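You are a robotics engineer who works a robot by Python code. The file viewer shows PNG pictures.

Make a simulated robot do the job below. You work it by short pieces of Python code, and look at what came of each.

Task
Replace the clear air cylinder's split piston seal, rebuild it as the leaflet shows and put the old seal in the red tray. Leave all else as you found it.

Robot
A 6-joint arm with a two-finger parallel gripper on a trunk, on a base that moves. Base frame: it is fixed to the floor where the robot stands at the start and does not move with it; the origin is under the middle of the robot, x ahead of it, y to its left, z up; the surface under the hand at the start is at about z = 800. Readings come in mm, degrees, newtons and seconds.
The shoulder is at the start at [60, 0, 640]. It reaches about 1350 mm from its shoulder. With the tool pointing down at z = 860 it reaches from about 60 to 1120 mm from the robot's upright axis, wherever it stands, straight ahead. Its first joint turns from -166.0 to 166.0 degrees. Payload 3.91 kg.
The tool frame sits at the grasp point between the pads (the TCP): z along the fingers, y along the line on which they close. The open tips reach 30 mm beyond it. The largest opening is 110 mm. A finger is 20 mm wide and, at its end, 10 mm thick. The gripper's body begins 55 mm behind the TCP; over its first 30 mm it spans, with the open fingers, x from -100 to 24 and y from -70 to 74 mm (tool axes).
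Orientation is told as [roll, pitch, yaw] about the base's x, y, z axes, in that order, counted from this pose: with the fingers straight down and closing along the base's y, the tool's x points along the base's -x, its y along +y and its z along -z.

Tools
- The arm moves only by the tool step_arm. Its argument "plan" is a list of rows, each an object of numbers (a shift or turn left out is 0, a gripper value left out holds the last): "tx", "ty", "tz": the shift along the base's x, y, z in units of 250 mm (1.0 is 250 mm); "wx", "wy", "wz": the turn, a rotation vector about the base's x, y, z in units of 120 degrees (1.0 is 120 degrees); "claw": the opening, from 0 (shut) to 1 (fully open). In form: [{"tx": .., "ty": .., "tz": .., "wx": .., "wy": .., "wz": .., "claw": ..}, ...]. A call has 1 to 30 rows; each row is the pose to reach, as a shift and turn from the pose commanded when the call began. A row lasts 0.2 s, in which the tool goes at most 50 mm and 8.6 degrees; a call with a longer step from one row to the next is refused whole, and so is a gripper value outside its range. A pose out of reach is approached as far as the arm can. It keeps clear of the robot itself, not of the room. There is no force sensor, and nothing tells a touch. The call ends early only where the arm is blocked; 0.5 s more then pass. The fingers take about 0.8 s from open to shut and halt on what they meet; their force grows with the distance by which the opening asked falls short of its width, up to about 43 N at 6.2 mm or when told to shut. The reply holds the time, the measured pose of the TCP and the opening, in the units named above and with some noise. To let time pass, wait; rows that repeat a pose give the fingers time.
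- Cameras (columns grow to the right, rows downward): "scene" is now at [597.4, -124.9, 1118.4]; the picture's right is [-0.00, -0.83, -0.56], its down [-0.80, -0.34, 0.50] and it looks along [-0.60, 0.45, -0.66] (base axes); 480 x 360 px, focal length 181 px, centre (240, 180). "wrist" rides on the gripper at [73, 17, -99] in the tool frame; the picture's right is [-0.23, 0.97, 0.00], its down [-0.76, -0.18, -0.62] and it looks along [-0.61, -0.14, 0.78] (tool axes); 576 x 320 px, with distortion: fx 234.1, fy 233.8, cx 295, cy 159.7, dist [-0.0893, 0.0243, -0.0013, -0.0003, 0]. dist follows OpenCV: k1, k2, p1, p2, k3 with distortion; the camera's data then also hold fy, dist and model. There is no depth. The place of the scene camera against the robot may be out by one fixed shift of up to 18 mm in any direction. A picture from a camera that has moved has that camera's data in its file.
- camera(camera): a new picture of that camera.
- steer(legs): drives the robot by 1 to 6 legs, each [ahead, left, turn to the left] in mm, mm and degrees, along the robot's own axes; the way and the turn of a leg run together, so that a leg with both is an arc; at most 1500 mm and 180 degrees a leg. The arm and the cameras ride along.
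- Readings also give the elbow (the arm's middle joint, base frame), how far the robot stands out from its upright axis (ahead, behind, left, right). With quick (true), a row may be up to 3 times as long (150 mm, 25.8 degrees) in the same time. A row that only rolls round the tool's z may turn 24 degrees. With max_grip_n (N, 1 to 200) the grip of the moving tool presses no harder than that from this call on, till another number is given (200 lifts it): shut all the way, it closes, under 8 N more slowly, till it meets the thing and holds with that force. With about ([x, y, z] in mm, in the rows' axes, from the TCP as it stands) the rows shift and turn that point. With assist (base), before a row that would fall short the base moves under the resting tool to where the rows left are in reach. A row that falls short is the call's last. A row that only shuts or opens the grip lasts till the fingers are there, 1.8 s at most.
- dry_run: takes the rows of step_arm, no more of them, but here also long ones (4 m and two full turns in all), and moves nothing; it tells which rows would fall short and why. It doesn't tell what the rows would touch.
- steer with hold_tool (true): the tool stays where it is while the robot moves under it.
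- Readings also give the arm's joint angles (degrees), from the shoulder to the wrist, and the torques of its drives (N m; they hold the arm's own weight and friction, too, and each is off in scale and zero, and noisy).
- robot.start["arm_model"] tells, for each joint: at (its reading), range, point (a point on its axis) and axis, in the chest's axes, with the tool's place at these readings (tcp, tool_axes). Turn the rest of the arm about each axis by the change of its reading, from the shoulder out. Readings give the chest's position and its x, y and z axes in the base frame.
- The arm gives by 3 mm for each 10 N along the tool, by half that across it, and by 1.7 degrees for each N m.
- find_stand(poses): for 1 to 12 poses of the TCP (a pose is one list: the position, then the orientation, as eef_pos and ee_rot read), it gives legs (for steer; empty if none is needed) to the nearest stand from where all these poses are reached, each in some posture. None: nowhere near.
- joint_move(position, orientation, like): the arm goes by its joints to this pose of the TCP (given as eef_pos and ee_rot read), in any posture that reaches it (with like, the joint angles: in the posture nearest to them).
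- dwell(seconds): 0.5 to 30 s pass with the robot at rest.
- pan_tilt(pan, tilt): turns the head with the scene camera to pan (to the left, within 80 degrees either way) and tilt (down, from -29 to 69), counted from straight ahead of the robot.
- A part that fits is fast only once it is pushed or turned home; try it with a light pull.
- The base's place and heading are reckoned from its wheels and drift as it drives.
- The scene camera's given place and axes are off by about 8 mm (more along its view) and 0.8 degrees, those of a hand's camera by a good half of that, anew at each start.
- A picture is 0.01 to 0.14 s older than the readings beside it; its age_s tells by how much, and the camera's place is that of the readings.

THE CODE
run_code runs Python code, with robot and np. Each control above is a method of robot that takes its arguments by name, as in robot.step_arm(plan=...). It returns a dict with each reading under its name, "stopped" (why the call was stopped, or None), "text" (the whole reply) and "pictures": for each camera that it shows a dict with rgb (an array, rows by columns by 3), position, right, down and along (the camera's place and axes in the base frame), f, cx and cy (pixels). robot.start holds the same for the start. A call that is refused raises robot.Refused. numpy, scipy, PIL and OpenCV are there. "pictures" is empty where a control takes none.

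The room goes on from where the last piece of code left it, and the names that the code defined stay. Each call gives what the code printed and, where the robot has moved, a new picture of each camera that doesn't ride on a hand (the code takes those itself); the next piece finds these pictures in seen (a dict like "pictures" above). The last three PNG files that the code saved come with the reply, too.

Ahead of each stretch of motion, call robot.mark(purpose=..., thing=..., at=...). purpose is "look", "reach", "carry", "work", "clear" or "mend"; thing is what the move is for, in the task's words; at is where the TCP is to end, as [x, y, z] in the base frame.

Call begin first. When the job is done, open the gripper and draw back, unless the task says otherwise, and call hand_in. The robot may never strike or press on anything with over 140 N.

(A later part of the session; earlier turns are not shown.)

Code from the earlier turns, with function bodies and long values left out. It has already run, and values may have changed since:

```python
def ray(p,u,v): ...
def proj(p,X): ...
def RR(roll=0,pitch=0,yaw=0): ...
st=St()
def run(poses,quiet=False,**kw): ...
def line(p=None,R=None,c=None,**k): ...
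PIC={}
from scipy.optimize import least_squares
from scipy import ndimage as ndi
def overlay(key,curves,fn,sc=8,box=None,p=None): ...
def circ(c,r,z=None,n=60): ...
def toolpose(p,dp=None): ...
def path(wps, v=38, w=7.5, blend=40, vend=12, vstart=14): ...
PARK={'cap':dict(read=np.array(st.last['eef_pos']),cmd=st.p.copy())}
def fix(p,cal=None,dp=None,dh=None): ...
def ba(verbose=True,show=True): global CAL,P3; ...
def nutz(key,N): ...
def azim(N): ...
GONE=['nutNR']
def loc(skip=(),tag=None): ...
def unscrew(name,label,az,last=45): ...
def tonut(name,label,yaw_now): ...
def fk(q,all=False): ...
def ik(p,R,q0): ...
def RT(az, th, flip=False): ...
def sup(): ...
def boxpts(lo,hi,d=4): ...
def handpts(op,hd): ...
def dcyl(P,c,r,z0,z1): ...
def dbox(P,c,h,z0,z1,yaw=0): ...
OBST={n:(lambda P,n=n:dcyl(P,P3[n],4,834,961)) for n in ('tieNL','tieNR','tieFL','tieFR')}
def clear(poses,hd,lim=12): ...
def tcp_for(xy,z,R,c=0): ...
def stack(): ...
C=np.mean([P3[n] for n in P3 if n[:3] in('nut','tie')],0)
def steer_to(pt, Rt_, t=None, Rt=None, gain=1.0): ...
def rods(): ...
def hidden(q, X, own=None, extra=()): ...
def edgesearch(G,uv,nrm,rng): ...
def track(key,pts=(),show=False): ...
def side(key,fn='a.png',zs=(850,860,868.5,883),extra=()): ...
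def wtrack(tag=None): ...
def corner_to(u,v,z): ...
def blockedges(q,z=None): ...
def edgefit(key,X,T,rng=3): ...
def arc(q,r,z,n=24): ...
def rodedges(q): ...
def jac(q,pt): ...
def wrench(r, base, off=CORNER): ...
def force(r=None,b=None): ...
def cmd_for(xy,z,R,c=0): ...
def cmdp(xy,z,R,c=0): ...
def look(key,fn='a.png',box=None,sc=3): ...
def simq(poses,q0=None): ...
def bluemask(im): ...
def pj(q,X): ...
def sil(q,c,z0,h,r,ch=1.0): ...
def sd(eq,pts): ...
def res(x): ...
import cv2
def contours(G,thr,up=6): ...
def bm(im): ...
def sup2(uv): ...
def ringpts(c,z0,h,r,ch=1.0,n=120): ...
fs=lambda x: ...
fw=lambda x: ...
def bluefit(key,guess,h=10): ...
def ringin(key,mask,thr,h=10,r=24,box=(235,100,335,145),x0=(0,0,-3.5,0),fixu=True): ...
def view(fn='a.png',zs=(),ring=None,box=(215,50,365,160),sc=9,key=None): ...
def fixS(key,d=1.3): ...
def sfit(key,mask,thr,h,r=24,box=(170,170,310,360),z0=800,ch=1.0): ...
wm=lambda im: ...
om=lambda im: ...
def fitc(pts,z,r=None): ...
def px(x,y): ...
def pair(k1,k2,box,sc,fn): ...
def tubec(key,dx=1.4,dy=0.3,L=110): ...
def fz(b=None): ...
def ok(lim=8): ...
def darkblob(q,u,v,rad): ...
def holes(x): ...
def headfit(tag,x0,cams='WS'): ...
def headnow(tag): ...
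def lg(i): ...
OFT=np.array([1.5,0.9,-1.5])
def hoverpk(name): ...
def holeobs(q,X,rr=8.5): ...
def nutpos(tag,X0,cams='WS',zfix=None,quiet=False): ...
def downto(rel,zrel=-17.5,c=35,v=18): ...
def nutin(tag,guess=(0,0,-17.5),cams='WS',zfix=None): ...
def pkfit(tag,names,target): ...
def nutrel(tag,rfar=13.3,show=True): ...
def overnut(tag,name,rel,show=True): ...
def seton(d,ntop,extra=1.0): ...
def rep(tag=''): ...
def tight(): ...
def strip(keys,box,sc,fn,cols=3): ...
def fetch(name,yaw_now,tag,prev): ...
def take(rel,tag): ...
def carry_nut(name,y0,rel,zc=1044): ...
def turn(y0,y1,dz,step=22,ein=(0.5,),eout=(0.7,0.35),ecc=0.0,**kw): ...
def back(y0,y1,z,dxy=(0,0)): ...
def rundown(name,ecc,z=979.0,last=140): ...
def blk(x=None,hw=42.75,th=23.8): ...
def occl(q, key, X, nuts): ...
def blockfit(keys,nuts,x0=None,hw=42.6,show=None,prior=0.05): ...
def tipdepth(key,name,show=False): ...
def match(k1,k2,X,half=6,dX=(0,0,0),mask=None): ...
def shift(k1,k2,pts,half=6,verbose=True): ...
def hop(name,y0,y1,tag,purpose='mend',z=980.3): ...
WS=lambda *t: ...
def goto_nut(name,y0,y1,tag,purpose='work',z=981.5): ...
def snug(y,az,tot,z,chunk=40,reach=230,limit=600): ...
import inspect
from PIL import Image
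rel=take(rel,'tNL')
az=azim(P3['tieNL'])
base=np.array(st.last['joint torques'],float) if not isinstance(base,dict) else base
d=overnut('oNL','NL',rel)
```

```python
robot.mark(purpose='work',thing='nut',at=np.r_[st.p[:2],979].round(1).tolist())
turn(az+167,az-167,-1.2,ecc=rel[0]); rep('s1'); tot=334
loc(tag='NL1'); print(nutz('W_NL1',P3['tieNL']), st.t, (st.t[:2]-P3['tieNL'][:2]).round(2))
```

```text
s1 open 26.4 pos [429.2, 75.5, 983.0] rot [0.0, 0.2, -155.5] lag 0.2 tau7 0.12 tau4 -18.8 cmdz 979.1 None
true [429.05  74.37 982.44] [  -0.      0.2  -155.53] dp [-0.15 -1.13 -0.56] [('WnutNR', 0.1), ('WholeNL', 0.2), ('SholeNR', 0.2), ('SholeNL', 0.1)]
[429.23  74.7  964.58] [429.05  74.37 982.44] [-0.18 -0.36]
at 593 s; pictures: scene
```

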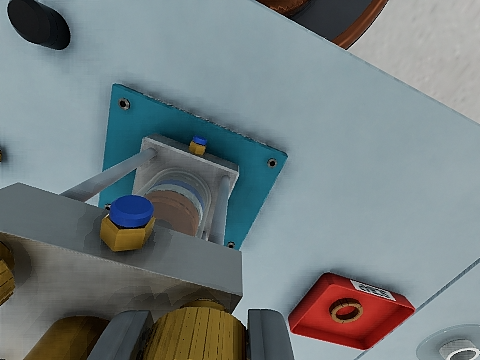

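```python
for k in (2,3):
    back(az-167,az+167,979.3); rep('grip')
    turn(az+167,az-167,-1.15); tot+=334; rep('s%d'%k)
    if st.last['joint torques'][6]>0.35 or st.last['stopped']: break
loc(tag='NL3'); print(tot,nutz('W_NL3',P3['tieNL']), st.t, (st.t[:2]-P3['tieNL'][:2]).round(2)); y=az-167
```

```text
grip open 26.6 pos [429.4, 75.1, 981.1] rot [0.2, -0.3, 178.4] lag 0.1 tau7 0.14 tau4 -20.73 cmdz 979.3 None
s2 open 26.3 pos [430.4, 76.1, 979.8] rot [0.1, 0.1, -155.4] lag 0.3 tau7 0.1 tau4 -21.03 cmdz 978.2 None
grip open 26.5 pos [430.0, 76.9, 980.4] rot [-0.2, 0.0, 178.4] lag 0.1 tau7 0.21 tau4 -21.48 cmdz 979.3 None
s3 open 26.5 pos [430.2, 75.3, 979.4] rot [0.2, 0.1, -155.9] lag -0.2 tau7 0.09 tau4 -21.68 cmdz 978.2 None
true [428.98  74.43 980.02] [   0.18    0.11 -155.89] dp [-1.22 -0.87  0.62] [('WnutNR', 0.1), ('WnutFL', 0.1), ('WholeNL', 0.1), ('SholeNR', 0.1), ('SholeNL', 0.0)]
1002 [429.25  74.59 962.37] [428.98  74.43 980.02] [-0.25 -0.3 ]
at 611 s; pictures: scene
```

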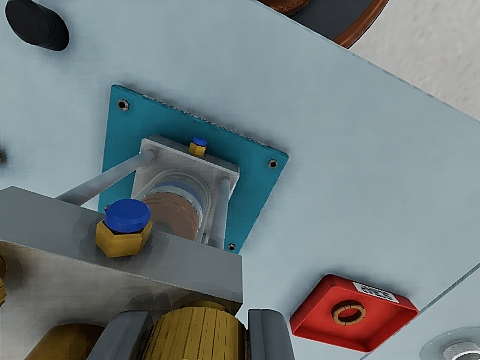

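```python
back(az-167,az+167,979.0); rep('grip'); y=az+167
turn(y,y-154,-0.5); y-=154; tot+=154; rep('at %d'%tot)
if st.last['joint torques'][6]<0.35:
    y,tot,isT=snug(y,az,tot,978.8,chunk=36,limit=175); print(y,tot,isT)
loc(tag='NL4'); print(tot,nutz('W_NL4',P3['tieNL']), st.t)
```

```text
grip open 26.6 pos [429.4, 75.6, 981.1] rot [0.0, 0.1, 178.5] lag 0.2 tau7 0.1 tau4 -20.54 cmdz 979.0 None
at 1156 open 26.6 pos [430.2, 75.2, 979.2] rot [0.1, -0.4, 24.4] lag 0.1 tau7 0.09 tau4 -22.28 cmdz 978.5 None
at 1192 open 26.6 pos [430.3, 75.0, 979.1] rot [0.2, 0.1, -11.6] lag 0.1 tau7 0.07 tau4 -22.37 cmdz 978.4 None
at 1228 open 26.6 pos [430.2, 74.8, 979.0] rot [0.1, 0.1, -47.6] lag 0.1 tau7 -0.05 tau4 -19.86 cmdz 978.2 None
at 1264 open 26.6 pos [430.0, 74.7, 978.9] rot [-0.1, 0.0, -83.7] lag -0.0 tau7 0.06 tau4 -21.03 cmdz 978.1 None
at 1300 open 26.4 pos [428.5, 74.1, 979.0] rot [-0.1, 0.1, -119.1] lag 0.6 tau7 0.24 tau4 -23.23 cmdz 978.0 None
at 1336 open 26.2 pos [428.9, 74.5, 980.8] rot [-0.3, -0.1, -155.2] lag 0.5 tau7 0.15 tau4 -21.83 cmdz 977.9 None
-155.6982141560406 1336 False
true [428.46  73.95 980.11] [  -0.27   -0.1  -155.17] dp [-0.44 -0.55 -0.69] [('WnutNR', 0.1), ('WholeNL', 0.2), ('SholeNR', 0.2), ('SholeNL', 0.2)]
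1336 [429.24  74.65 961.74] [428.46  73.95 980.11]
at 622 s; pictures: scene
```

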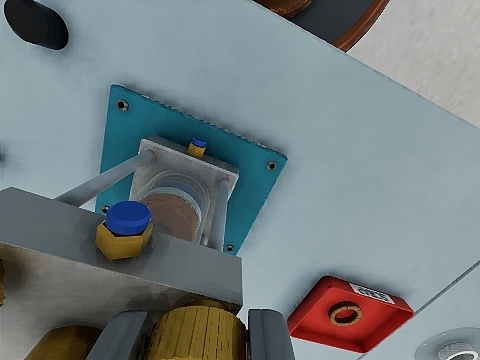

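```python
back(y,y+68,978.9); y+=68; rep('grip'); o=st.last['opening']
for i in range(4):
    turn(y,y-16,-0.03,ein=(),eout=()); y-=16; rep('y %d'%y)
    if abs(st.last['opening']-o)>0.35 and st.last['joint torques'][6]>0.4: break
    o=st.last['opening']
```

```text
grip open 26.8 pos [429.0, 74.9, 982.7] rot [-0.1, 0.1, -87.5] lag 0.2 tau7 0.07 tau4 -21.39 cmdz 978.9 None
y -103 open 26.6 pos [428.7, 74.8, 982.7] rot [-0.4, 0.0, -102.6] lag 1.1 tau7 0.35 tau4 -23.02 cmdz 978.9 None
y -119 open 27.0 pos [428.5, 75.3, 982.6] rot [-0.2, -0.1, -119.1] lag 0.6 tau7 0.3 tau4 -20.66 cmdz 978.8 None
y -135 open 26.7 pos [427.5, 75.8, 981.9] rot [-0.2, -0.1, -134.4] lag 1.3 tau7 0.53 tau4 -21.52 cmdz 978.8 None
y -151 open 26.8 pos [427.4, 75.9, 981.9] rot [0.0, -0.3, -151.3] lag 0.4 tau7 0.28 tau4 -21.57 cmdz 978.8 None
at 627 s; pictures: scene
```

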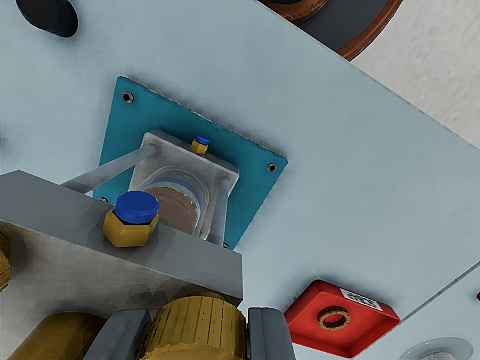

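```python
rel=fetch('FR',y,'fFR','NL'); print(rel, GONE)
Image.fromarray(PIC['W_fFR']['rgb']).resize((1152,640)).save('a.png')
```

```text
25 {('finger', 'rod'): 3.4}
WS nut [ 513.72 -151.64  814.72] in hand [  0.04  -1.09 -49.77] res 0.44
[  0.04  -1.09 -49.77] ['nutFR']
at 634 s; pictures: scene, a.png
```

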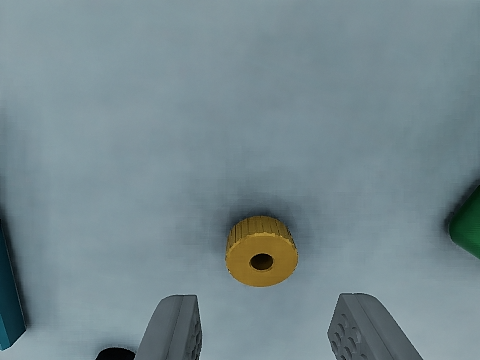

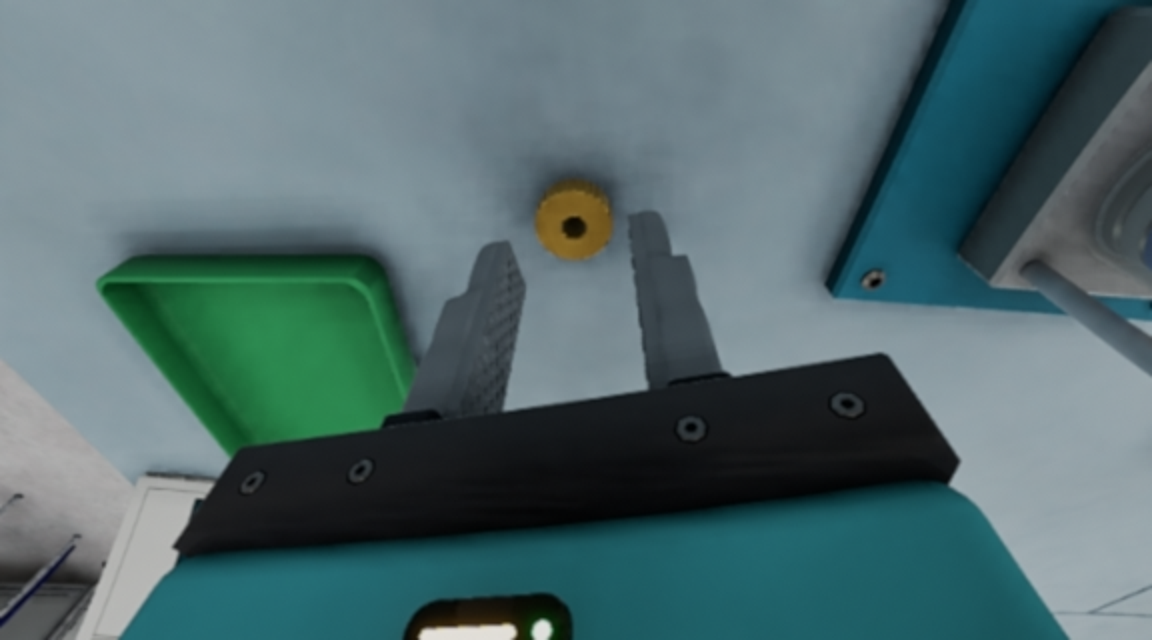

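```python
rel=take(rel,'tFR'); print(rel); rep('took')
assert abs(rel[0])<2.2 and abs(rel[2]+17.5)<2
y1=carry_nut('FR',20,rel); az=azim(P3['tieFR']); rep('over')
base=np.array(st.last['joint torques'],float)
d=overnut('oFR','FR',rel)
```

```text
nutrel [  0.87  -0.91 -18.51] edge row 332.6 grad 17.7
nutrel [  1.    -0.43 -18.43] edge row 332.7 grad 15.1
[  0.75  -0.43 -18.03]
took open 26.3 pos [511.8, -151.3, 834.5] rot [-0.2, 0.0, 19.8] lag -0.2 tau7 0.06 tau4 -20.09 cmdz 832.2 None
23 {('finger', 'tieFR'): 11.4}
over open 26.3 pos [499.9, 12.5, 1001.5] rot [-0.1, -0.1, 168.1] lag -0.3 tau7 0.27 tau4 -20.54 cmdz 998.8 None
true [ 497.91   11.94 1001.9 ] [ -0.07  -0.15 168.17] dp [-1.99 -0.56  0.4 ] [('WnutFL', 0.2), ('WholeNR', 0.0), ('WholeFR', 0.1), ('WholeFL', 0.2), ('SnutNR', 0.0)]
nut - tie [-0.33  0.6 ] nut top 983.87
at 641 s; pictures: scene, a.png, b.png
```

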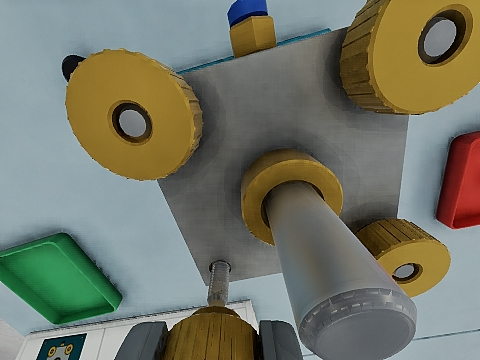

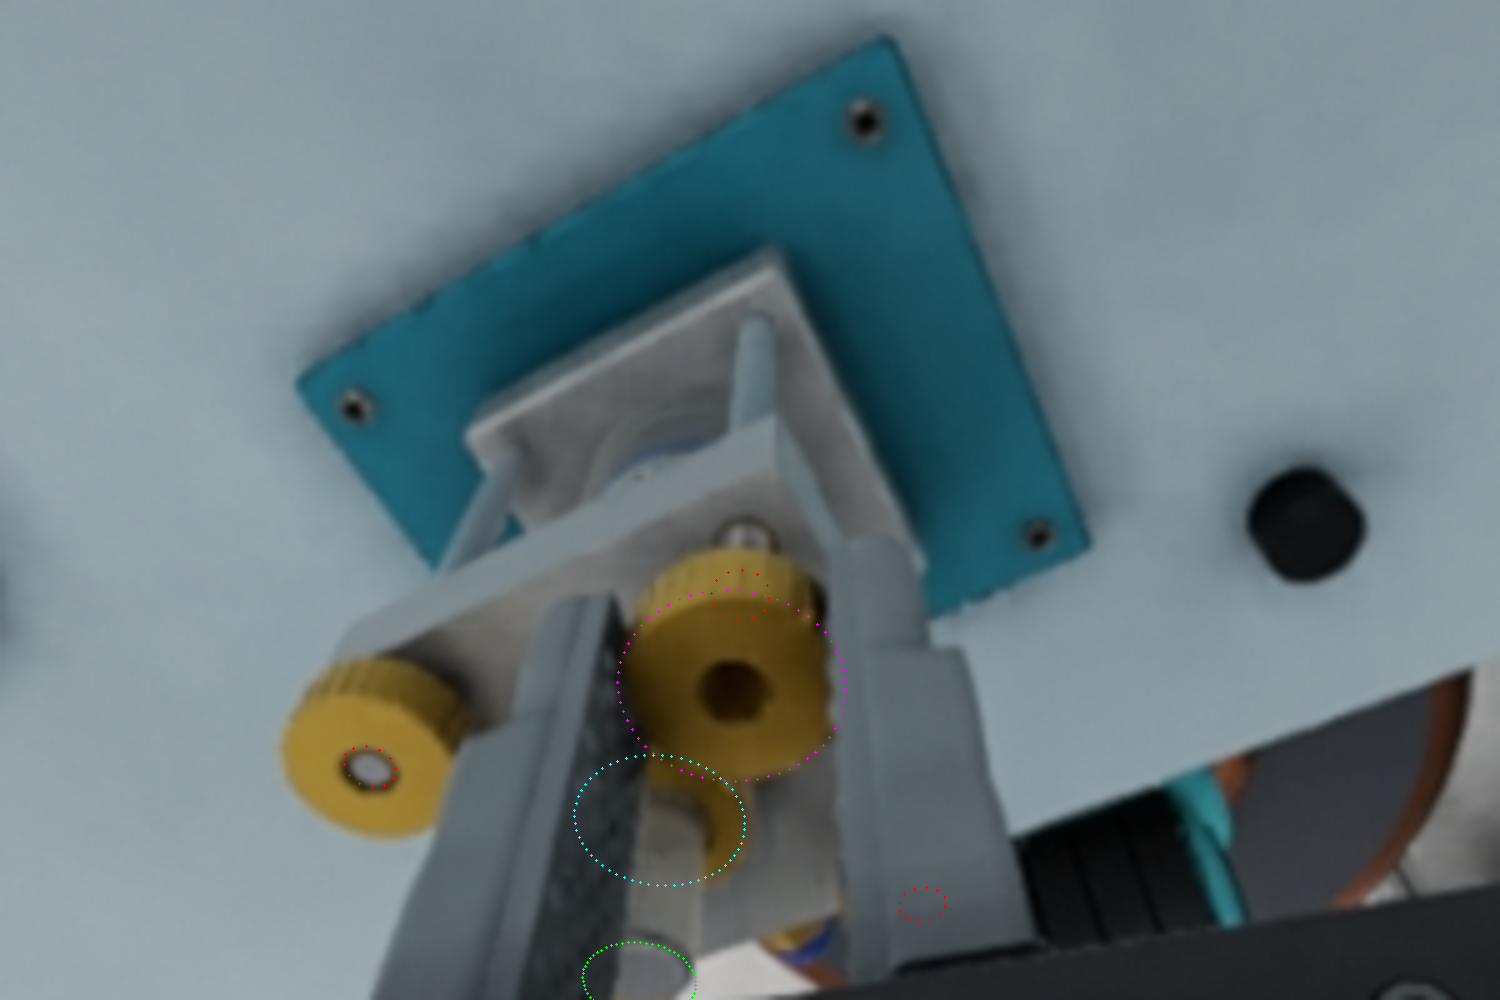

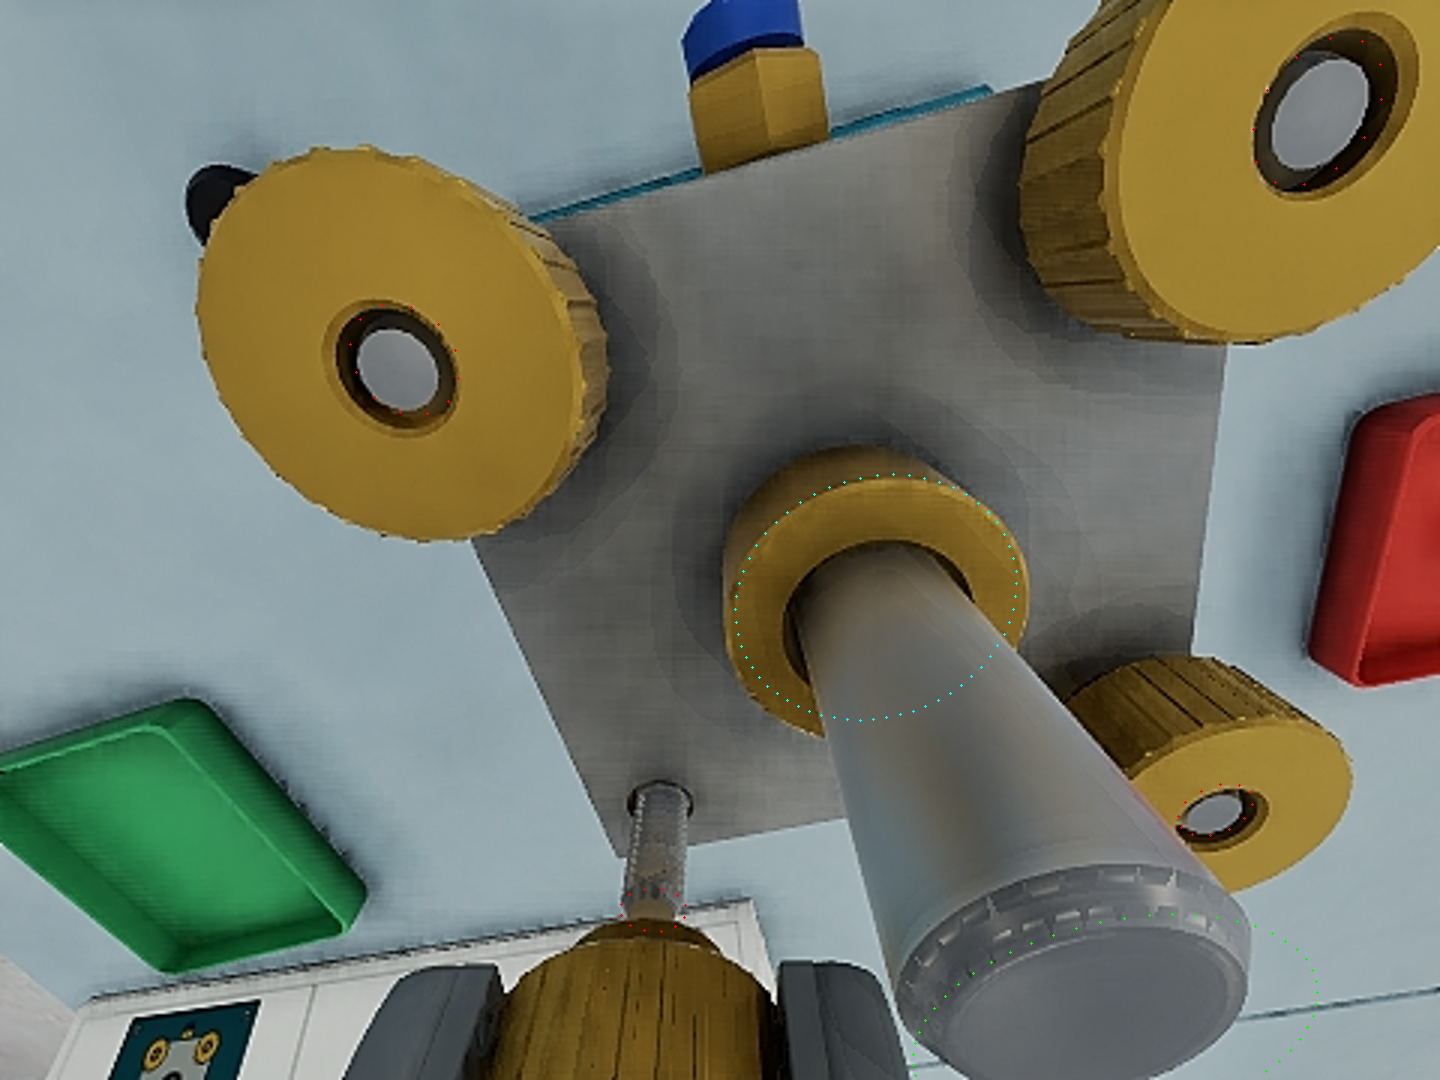

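```python
seton(d,983.87); rep('set'); print(ok())
loc(tag='sFR'); print(nutz('W_sFR',P3['tieFR']), st.t)
```

```text
set open 26.3 pos [499.4, 11.5, 984.9] rot [-0.1, -0.1, 168.1] lag -0.3 tau7 0.07 tau4 -18.81 cmdz 980.3 None
   F [-0.1 -0.5 -3.1] cmd z 980.3 read [499.4, 11.5, 984.9]
True
true [498.22  11.4  985.02] [ -0.1   -0.12 168.13] dp [-1.18 -0.1   0.12] [('WnutFL', 0.1), ('WholeNR', 0.0), ('WholeFR', 0.0), ('WholeFL', 0.1)]
[497.54  11.93 966.28] [498.22  11.4  985.02]
at 643 s; pictures: scene
```

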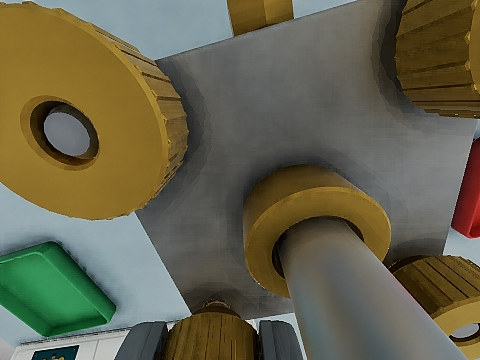

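```python
robot.mark(purpose='work',thing='nut',at=np.r_[st.p[:2],979].round(1).tolist())
turn(az+167,az-167,-1.2,ecc=rel[0]); rep('s1'); tot=334
loc(tag='FR1'); print(nutz('W_FR1',P3['tieFR']), st.t, (st.t[:2]-P3['tieFR'][:2]).round(2), st.p)
```

```text
s1 open 26.3 pos [500.0, 11.4, 984.5] rot [0.0, 0.0, -165.8] lag -0.2 tau7 0.07 tau4 -18.27 cmdz 979.1 None
true [498.33  11.76 984.17] [  -0.02   -0.06 -165.75] dp [-1.67  0.36 -0.33] [('WnutFL', 0.2), ('WholeFR', 0.2), ('WholeFL', 0.3), ('SnutNR', 0.0)]
[497.54  11.72 964.9 ] [498.33  11.76 984.17] [ 0.78 -0.19] [500.11  12.44 979.06]
at 646 s; pictures: scene
```

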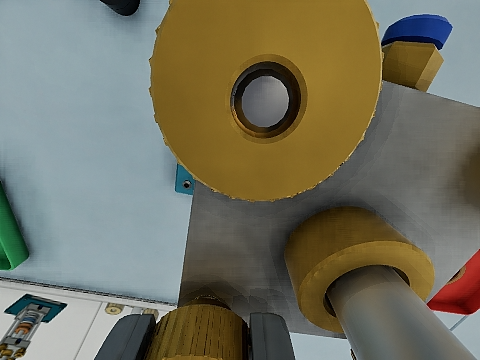

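```python
for k in (2,3):
    back(az-167,az+167,979.3,(-0.7,-0.4) if k==2 else (0,0)); rep('grip')
    turn(az+167,az-167,-1.15); tot+=334; rep('s%d'%k)
    if st.last['joint torques'][6]>0.35 or st.last['stopped']: break
loc(tag='FR3'); print(tot,nutz('W_FR3',P3['tieFR']), st.t, (st.t[:2]-P3['tieFR'][:2]).round(2)); y=az-167
```

```text
grip open 26.2 pos [496.6, 12.4, 982.4] rot [-0.1, -0.1, 168.6] lag 0.2 tau7 0.06 tau4 -19.86 cmdz 979.3 None
s2 open 26.2 pos [497.1, 12.6, 980.4] rot [0.2, -0.2, -165.8] lag -0.2 tau7 0.12 tau4 -21.14 cmdz 978.2 None
grip open 26.5 pos [496.9, 11.2, 980.4] rot [-0.3, -0.3, 168.7] lag 0.3 tau7 0.18 tau4 -20.92 cmdz 979.3 None
s3 open 26.5 pos [499.5, 11.4, 979.1] rot [-0.2, -0.1, -165.7] lag -0.1 tau7 0.13 tau4 -20.66 cmdz 978.2 None
true [497.36  11.58 980.71] [  -0.19   -0.1  -165.65] dp [-2.14  0.18  1.61] [('WnutFL', 0.2), ('WholeFR', 0.1), ('WholeFL', 0.2)]
1002 [497.53  11.6  962.42] [497.36  11.58 980.71] [-0.19 -0.37]
at 663 s; pictures: scene
```

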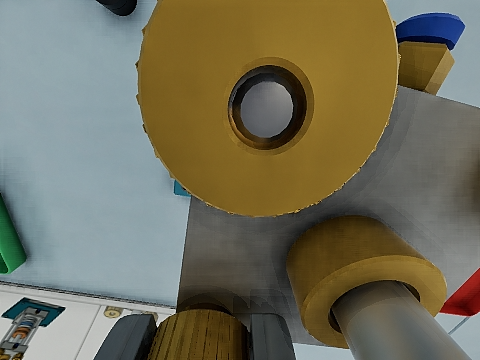

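```python
back(az-167,az+167,979.0); rep('grip'); y=az+167
turn(y,y-226,-0.75); y-=226; tot+=226; rep('at %d'%tot)
o=st.last['opening']; peak=0; slip=False
while y-18>=az-167.01:
    turn(y,y-18,-0.05,ein=(),eout=()); y-=18; tot+=18; rep('at %d'%tot)
    peak=max(peak,st.last['joint torques'][6]); slip|=abs(st.last['opening']-o)>0.35
    if slip and peak>0.45: break
loc(tag='FR4'); print(tot,slip,peak,nutz('W_FR4',P3['tieFR']), st.t)
```

```text
grip open 26.9 pos [496.7, 12.5, 980.9] rot [-0.1, -0.1, 168.6] lag 0.2 tau7 0.16 tau4 -20.17 cmdz 979.0 None
at 1228 open 26.9 pos [497.4, 11.9, 979.8] rot [-0.1, -0.1, -57.7] lag -0.1 tau7 0.21 tau4 -22.17 cmdz 978.2 None
at 1246 open 26.9 pos [497.4, 11.9, 979.7] rot [-0.2, -0.1, -75.4] lag 0.2 tau7 0.06 tau4 -20.61 cmdz 978.2 None
at 1264 open 26.9 pos [497.4, 11.9, 979.6] rot [-0.1, 0.0, -93.6] lag -0.0 tau7 0.03 tau4 -21.06 cmdz 978.2 None
at 1282 open 26.5 pos [497.4, 12.0, 979.6] rot [0.0, -0.1, -111.1] lag 0.5 tau7 0.38 tau4 -20.53 cmdz 978.1 None
at 1300 open 26.6 pos [497.7, 12.2, 979.6] rot [0.0, -0.1, -128.6] lag 1.0 tau7 0.55 tau4 -20.47 cmdz 978.1 None
true [497.33  11.97 980.53] [   0.     -0.09 -128.61] dp [-0.37 -0.23  0.93] [('WnutNL', 0.2), ('WnutFL', 0.1), ('WholeFR', 0.1), ('SholeNR', 0.1), ('SholeFR', 0.1)]
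1300 True 0.55 [497.52  12.   962.11] [497.33  11.97 980.53]
at 674 s; pictures: scene
```

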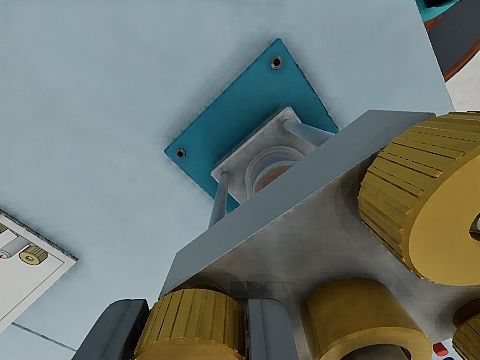

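```python
for i in range(2):
    turn(y,y-16,-0.02,ein=(),eout=()); y-=16; tot+=16; rep('at %d'%tot)
    if st.last['opening']>26.9: break
loc(tag='FR5'); print(nutz('W_FR5',P3['tieFR']))
print(PARK.get('cap'), [k for k in P3])
```

```text
at 1316 open 26.9 pos [497.3, 11.8, 979.7] rot [0.2, -0.1, -145.0] lag 0.6 tau7 0.24 tau4 -20.82 cmdz 978.0 None
at 1332 open 26.8 pos [497.1, 11.8, 979.7] rot [0.1, -0.2, -160.8] lag 0.8 tau7 0.48 tau4 -20.67 cmdz 978.0 None
true [496.9   11.65 981.  ] [   0.06   -0.25 -160.62] dp [-0.2  -0.15  1.3 ] [('WnutFL', 0.4), ('WholeFR', 0.3), ('WholeFL', 0.4), ('SnutNR', 0.1)]
[497.56  11.8  962.12]
{'read': array([ 380.5, -100.8,  832.6]), 'cmd': array([ 380., -100.,  832.])} ['hdFL', 'hdFR', 'hdNL', 'hdNR', 'holeFL', 'holeFR', 'holeNL', 'holeNR', 'l3', 'l4', 'leafL', 'leafR', 'nutFL', 'nutFR', 'nutNL', 'nutNR', 'pkFL', 'pkFR', 'pkNL', 'pkNR', 'ring', 'tcorner', 'tieFL', 'tieFR', 'tieNL', 'tieNR']
at 675 s; pictures: scene
```

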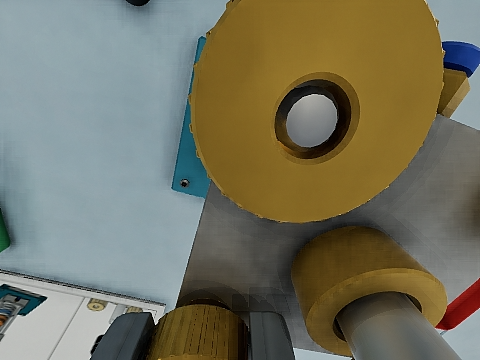

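```python
def darkpts(key,X,rad_mm=26,thr=0.5):
    q=fix(PIC[key]); u,v=proj(q,X)[0]; sc=q['f']/((X-q['position'])@q['along']); r=int(rad_mm*sc*1.3)+3
    h,w=q['rgb'].shape[:2]; x0,y0,x1,y1=max(int(u)-r,0),max(int(v)-r,0),min(int(u)+r,w),min(int(v)+r,h)
    im=q['rgb'][y0:y1,x0:x1].astype(np.float32).mean(-1); k=4
    im=cv2.resize(im,None,fx=k,fy=k,interpolation=cv2.INTER_CUBIC)
    lo=np.percentile(im,8); bg=np.percentile(im,45); m=im<lo+(bg-lo)*thr
    l,n=ndi.label(m); c=l[int((v-y0)*k),int((u-x0)*k)]; m=ndi.binary_fill_holes(l==c)
    e=m&~ndi.binary_erosion(m); yy,xx=np.nonzero(e)
    return q,np.stack([x0+(xx+.5)/k,y0+(yy+.5)/k],1)
def capm(x): # x,y,z0,r,h,chamfer
    return np.vstack([circ(x,x[3],x[2]),circ(x,x[3],x[2]+x[4]-x[5]),circ(x,x[3]-x[5],x[2]+x[4])])
A=np.linspace(0,2*np.pi,24,endpoint=False); DIR=np.stack([np.cos(A),np.sin(A)],1)
X=np.array([380,-101,808.]); obs=[darkpts(k,X,thr=0.42) for k in ['S_fNL','S_oNL','W_oFR','S_sNL']]
f=lambda x:np.r_[np.concatenate([(proj(q,capm(x))@DIR.T).max(0)-(P@DIR.T).max(0) for q,P in obs]),(x[2]-798)*2]
o=least_squares(f,[380,-101,798,13.7,21,2.5],loss='soft_l1',f_scale=0.5); CAPX=o.x; print(o.x.round(2),np.abs(o.fun[:-1]).reshape(4,-1).mean(1).round(2))
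overlay('S_fNL',[capm(o.x)],'a.png',6,(60,120,220,270)); overlay('W_fNL',[capm(o.x)],'b.png',8,(300,80,400,170))
```

```text
[ 380.51 -101.8   798.03   13.59   24.5     5.68] [1.42 0.49 1.01 0.43]
at 675 s; pictures: a.png, b.png
```

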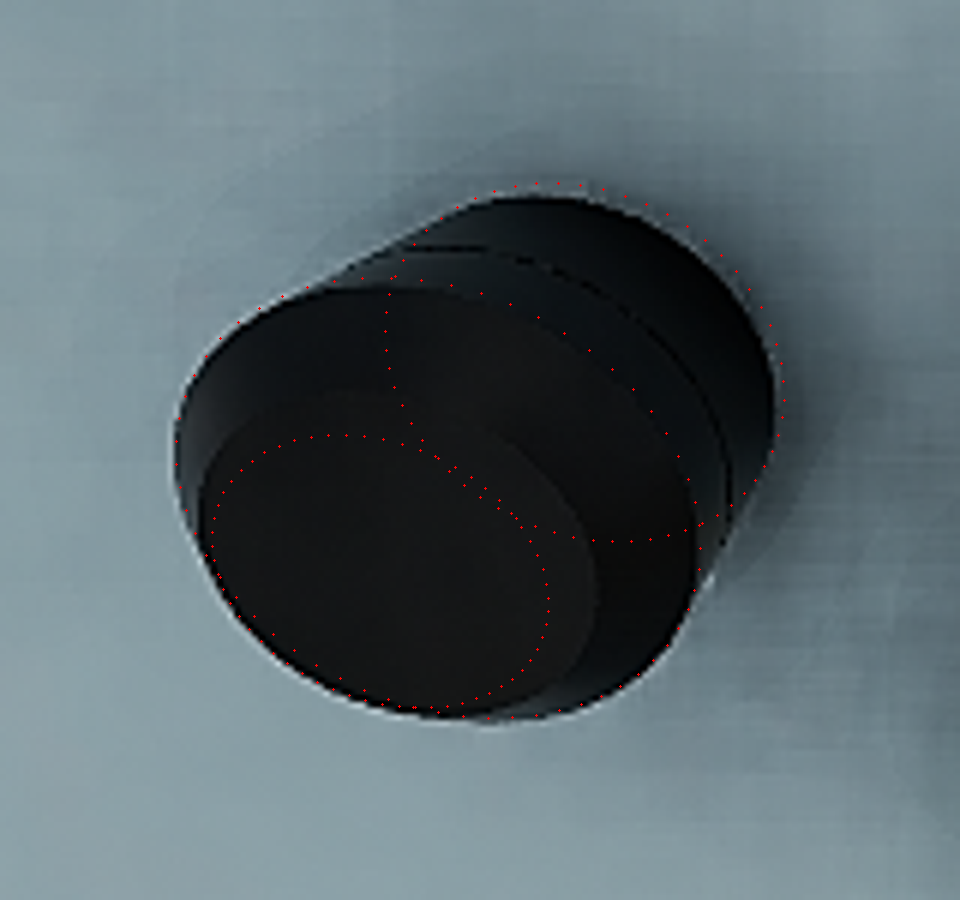

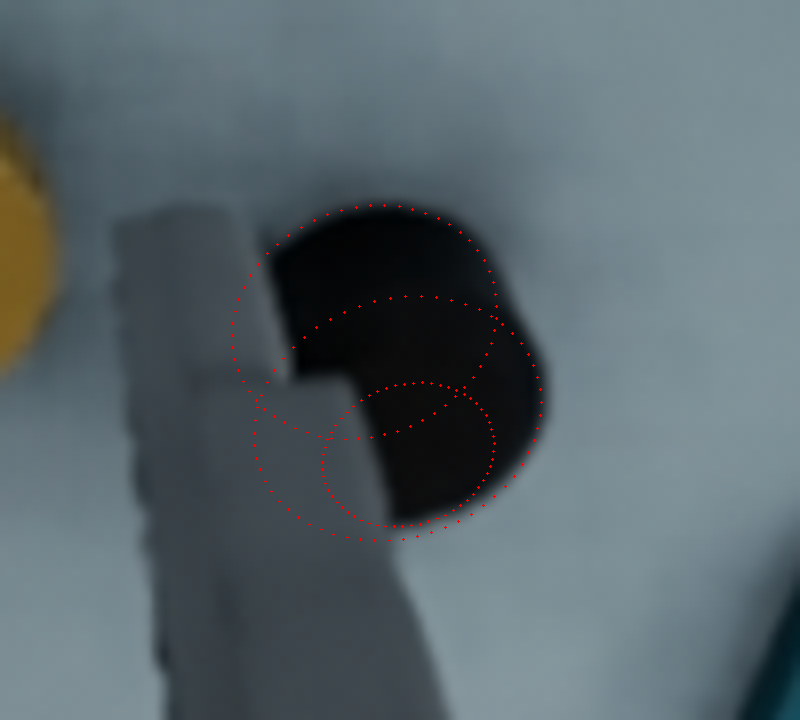

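```python
def tri(obs):
    Am=np.zeros((3,3));b=np.zeros(3)
    for k,u,v in obs:
        o,d=ray(fix(PIC[k]),u,v); M=np.eye(3)-np.outer(d,d); Am+=M; b+=M@o
    X=np.linalg.solve(Am,b); return X,[(proj(fix(PIC[k]),X)[0]-(u,v)).round(1) for k,u,v in obs]
X,e=tri([('W_oNL',140+941/5,364/5),('W_rtNRd',736/2,342/2),('S_oFR',1090/3,1010/3)]); print(X,e)
rod=lambda z,c=X:[circ(c,6.5,z),circ(c,8,z-1.5),circ(C,15,957)]
overlay('S_oFR',rod(X[2]),'a.png',5,(220,130,460,360)); overlay('W_oNL',rod(X[2]),'b.png',10,(285,15,365,105)); overlay('W_rtNRd',rod(X[2]),'c.png',10,(325,100,405,190))
```

```text
[463.14  43.39 990.53] [array([0.7, 0.2]), array([0.7, 0.5]), array([-0.8, -3.9])]
at 675 s; pictures: a.png, b.png, c.png
```

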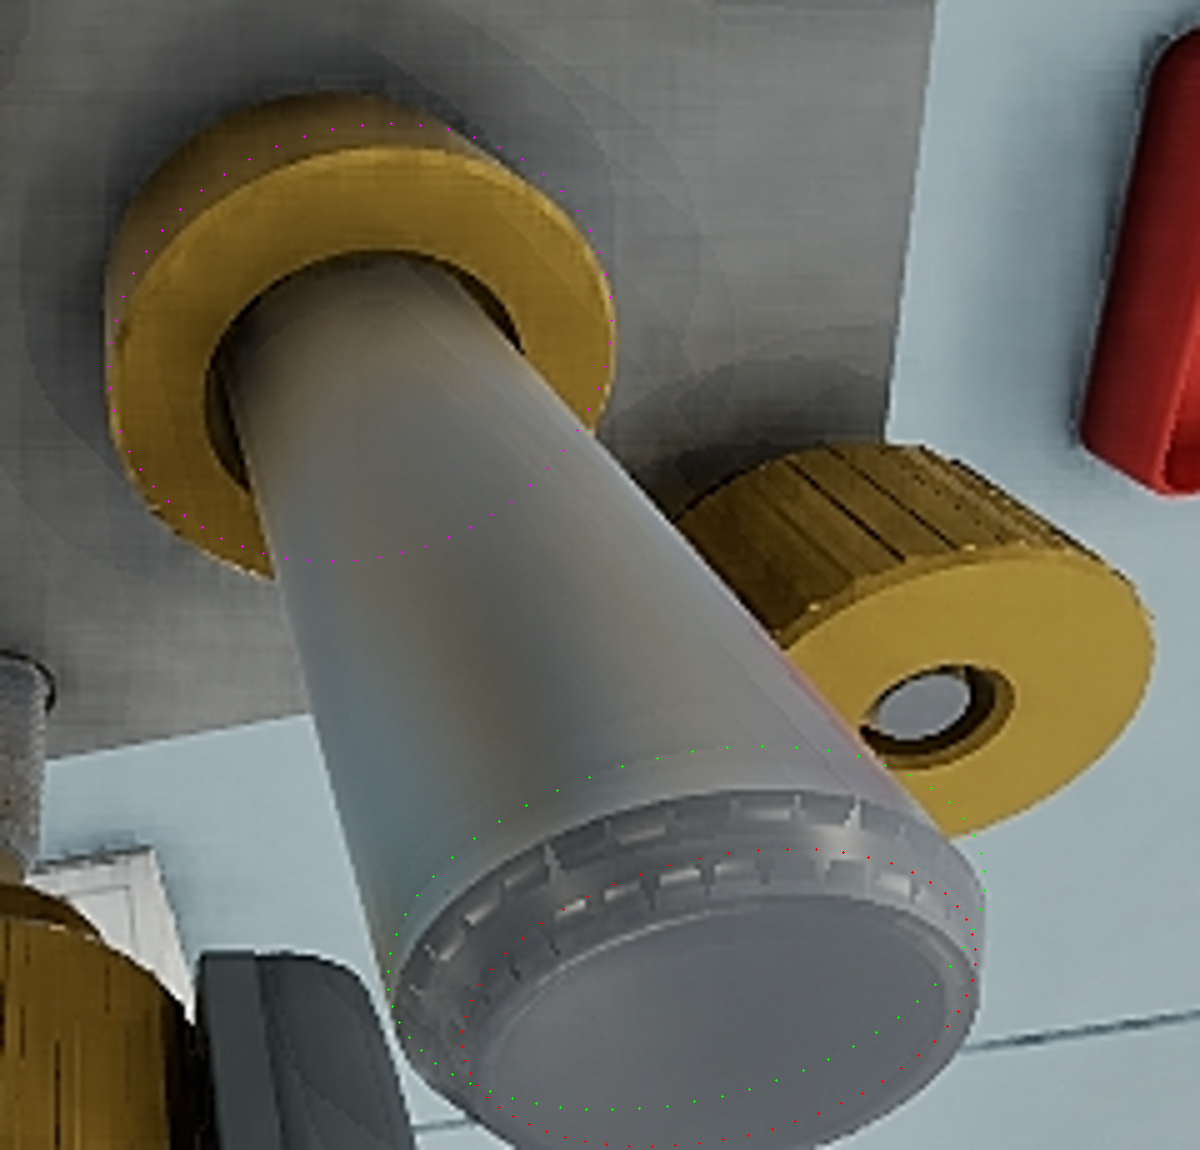

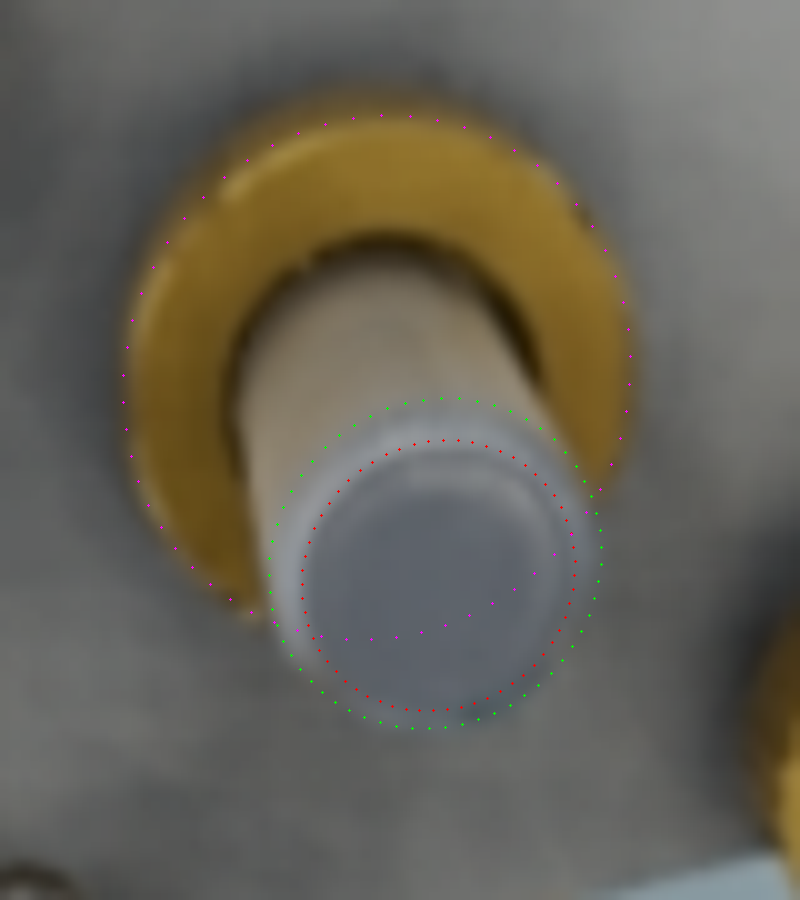

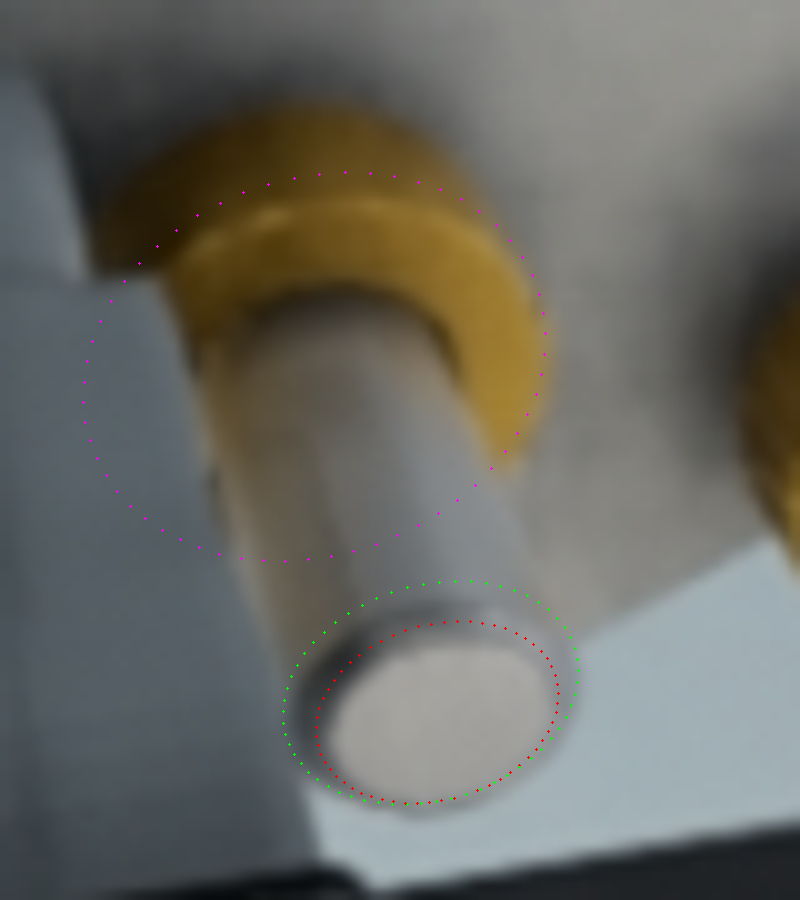

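```python
ROD=np.array([463.05,43.35,991.0]); CAP0=np.array([380.5,-101.5,799.0])
a=st.p.copy(); pe=np.r_[CAP0[:2],868]+OFT; y0=y; YC=0.0; Ry=lambda f:RR(yaw=y0+(YC-y0)*f)
wps=[(a+[0,0,22],Ry(0.03),35),(np.r_[a[:2],1036],Ry(0.2),36),(np.r_[a[:2]*0.35+pe[:2]*0.65,1036]+[8,-14,0],Ry(0.58),38),(np.r_[a[:2]*0.04+pe[:2]*0.96,990],Ry(0.82),38),(pe+[0,0,35],Ry(0.98),38),(pe,Ry(1),38)]
ps=path(wps,v=38,w=8.2,blend=[8,16,35,35,12],vend=10,vstart=10)
cl=clear(ps,(0,22),14); print(len(ps),cl); print(list(OBST))
print(clear([(np.r_[CAP0[:2],832],Ry(1),38)],(0,22),25))
```

```text
25 {('finger', 'tieFR'): 3.9, ('finger', 'rod'): 10.5}
['tieNL', 'tieNR', 'tieFL', 'tieFR', 'rod', 'block', 'plate', 'table', 'leaflet', 'redwall']
{('finger', 'table'): 2.0}
at 675 s; pictures: none, as the robot has not moved
```

```python
robot.mark(purpose='clear',thing='nut',at=np.r_[st.p[:2],1030].round(1).tolist())
run([(st.p,st.R,34)],quiet=True); GONE.remove('nutFR')
robot.mark(purpose='reach',thing='black rod cap',at=(pe-[0,0,36]).round(1).tolist())
run(ps,quiet=True); y=YC; rep('hover')
loc(tag='fcap')
def capfit(keys,x0,thr=0.42,zfix=None):
    obs=[darkpts(k,np.array(x0[:3])+[0,0,11],thr=thr) for k in keys]
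    m=lambda x:capm(np.r_[x,13.5,23,4.3])
    f=lambda x:np.r_[np.concatenate([(proj(q,m(x))@DIR.T).max(0)-(P@DIR.T).max(0) for q,P in obs]),0 if zfix is None else (x[2]-zfix)*2]
    o=least_squares(f,np.array(x0[:3],float),loss='soft_l1',f_scale=0.4); print('cap',o.x.round(2),np.abs(o.fun[:-1]).reshape(len(keys),-1).mean(1).round(2)); return o.x,m(o.x)
X,m=capfit(['S_fcap','W_fcap'],CAP0); t,Rt=toolpose(PIC['W_fcap']); rel=Rt.inv().apply(X-t); print(rel)
overlay('S_fcap',[m],'a.png',5,(170,150,350,330)); overlay('W_fcap',[m],'b.png',8,(230,60,350,170))
```

```text
hover open 38.1 pos [379.1, -100.6, 868.4] rot [0.0, 0.0, -0.1] lag -0.1 tau7 0.06 tau4 -21.07 cmdz 866.5 None
true [ 379.15 -100.18  869.12] [-0.09  0.01 -0.1 ] dp [0.05 0.42 0.72] [('WholeNR', 1.1), ('SnutNR', 0.2), ('SnutFR', 0.4), ('SholeNR', 0.2)]
cap [380.57 -98.85 799.03] [0.34 0.3 ]
[  1.42   1.44 -70.08]
at 681 s; pictures: scene, a.png, b.png
```

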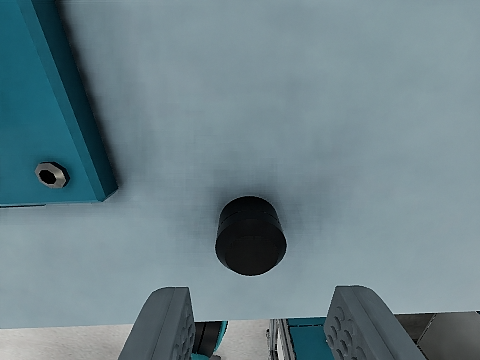

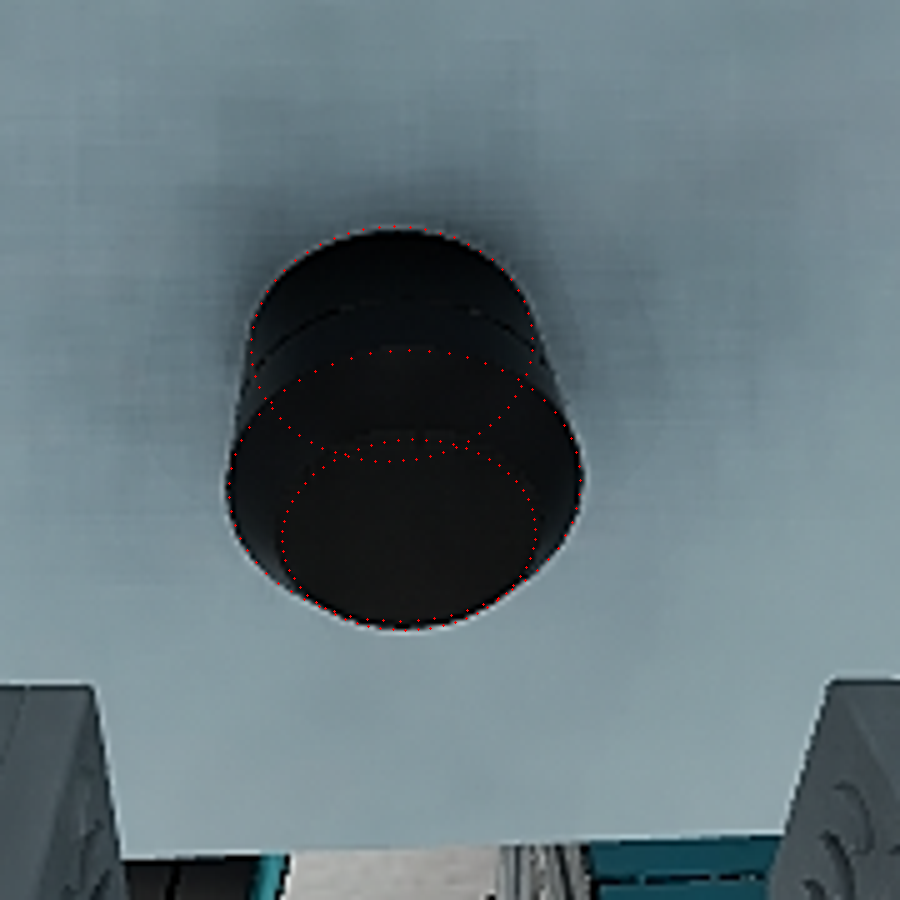

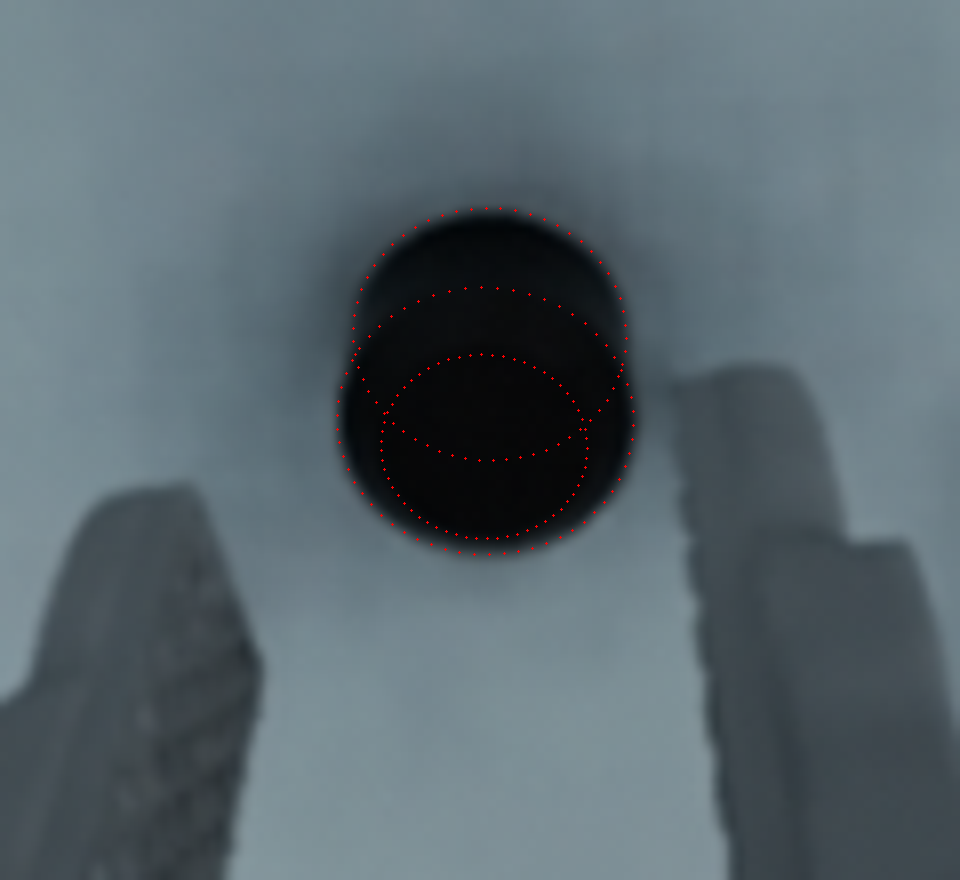

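```python
for k in ['S_fNL','S_tNL','S_oNL','S_NL1','S_fFR','S_oFR','S_FR1','S_FR5','S_fcap']:
    q=fix(PIC[k]); t,Rt=q['T']; o=PIC[k]['open']
    print(k,PIC[k]['head'],o,proj(q,[t+Rt.apply([10,o/2,-30]),t+Rt.apply([10,-o/2,-30])]).round(0).tolist())
```

```text
S_fNL (0.0, 21.9) 37.3 [[199.0, 294.0], [339.0, 293.0]]
S_tNL (0.0, 21.9) 35.4 [[202.0, 294.0], [336.0, 293.0]]
S_oNL (0.0, 21.9) 26.5 [[161.0, 319.0], [254.0, 318.0]]
S_NL1 (0.0, 21.9) 26.4 [[151.0, 310.0], [246.0, 309.0]]
S_fFR (0.0, 21.9) 37.6 [[198.0, 294.0], [340.0, 292.0]]
S_oFR (0.0, 21.9) 26.3 [[167.0, 321.0], [258.0, 320.0]]
S_FR1 (0.0, 21.9) 26.3 [[155.0, 314.0], [248.0, 313.0]]
S_FR5 (0.0, 21.9) 26.8 [[152.0, 312.0], [248.0, 311.0]]
S_fcap (0.0, 21.9) 38.1 [[189.0, 286.0], [336.0, 285.0]]
at 681 s; pictures: none, as the robot has not moved
```

```python
d=st.R.apply([rel[0],rel[1]+0.7,0])+[0,0,rel[2]+33]
run(line(p=st.p+d,c=35,v=16),quiet=True); loc(tag='dcap'); rep('down')
print('cap - tcp',(X-st.t).round(2))
overlay('S_dcap',[m],'a.png',5,(170,200,350,360)); overlay('W_dcap',[m],'b.png',8,(230,80,350,190))
```

```text
true [382.76 -97.59 832.62] [-0.06  0.04 -0.07] dp [0.46 0.51 0.72] [('WholeNR', 0.9), ('SnutNR', 0.5), ('SnutFR', 0.2), ('SnutFL', 0.2)]
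down open 35.6 pos [382.3, -98.1, 831.9] rot [0.0, 0.1, -0.1] lag -0.1 tau7 0.21 tau4 -19.42 cmdz 829.4 None
cap - tcp [ -2.19  -1.26 -33.59]
at 683 s; pictures: scene, a.png, b.png
```

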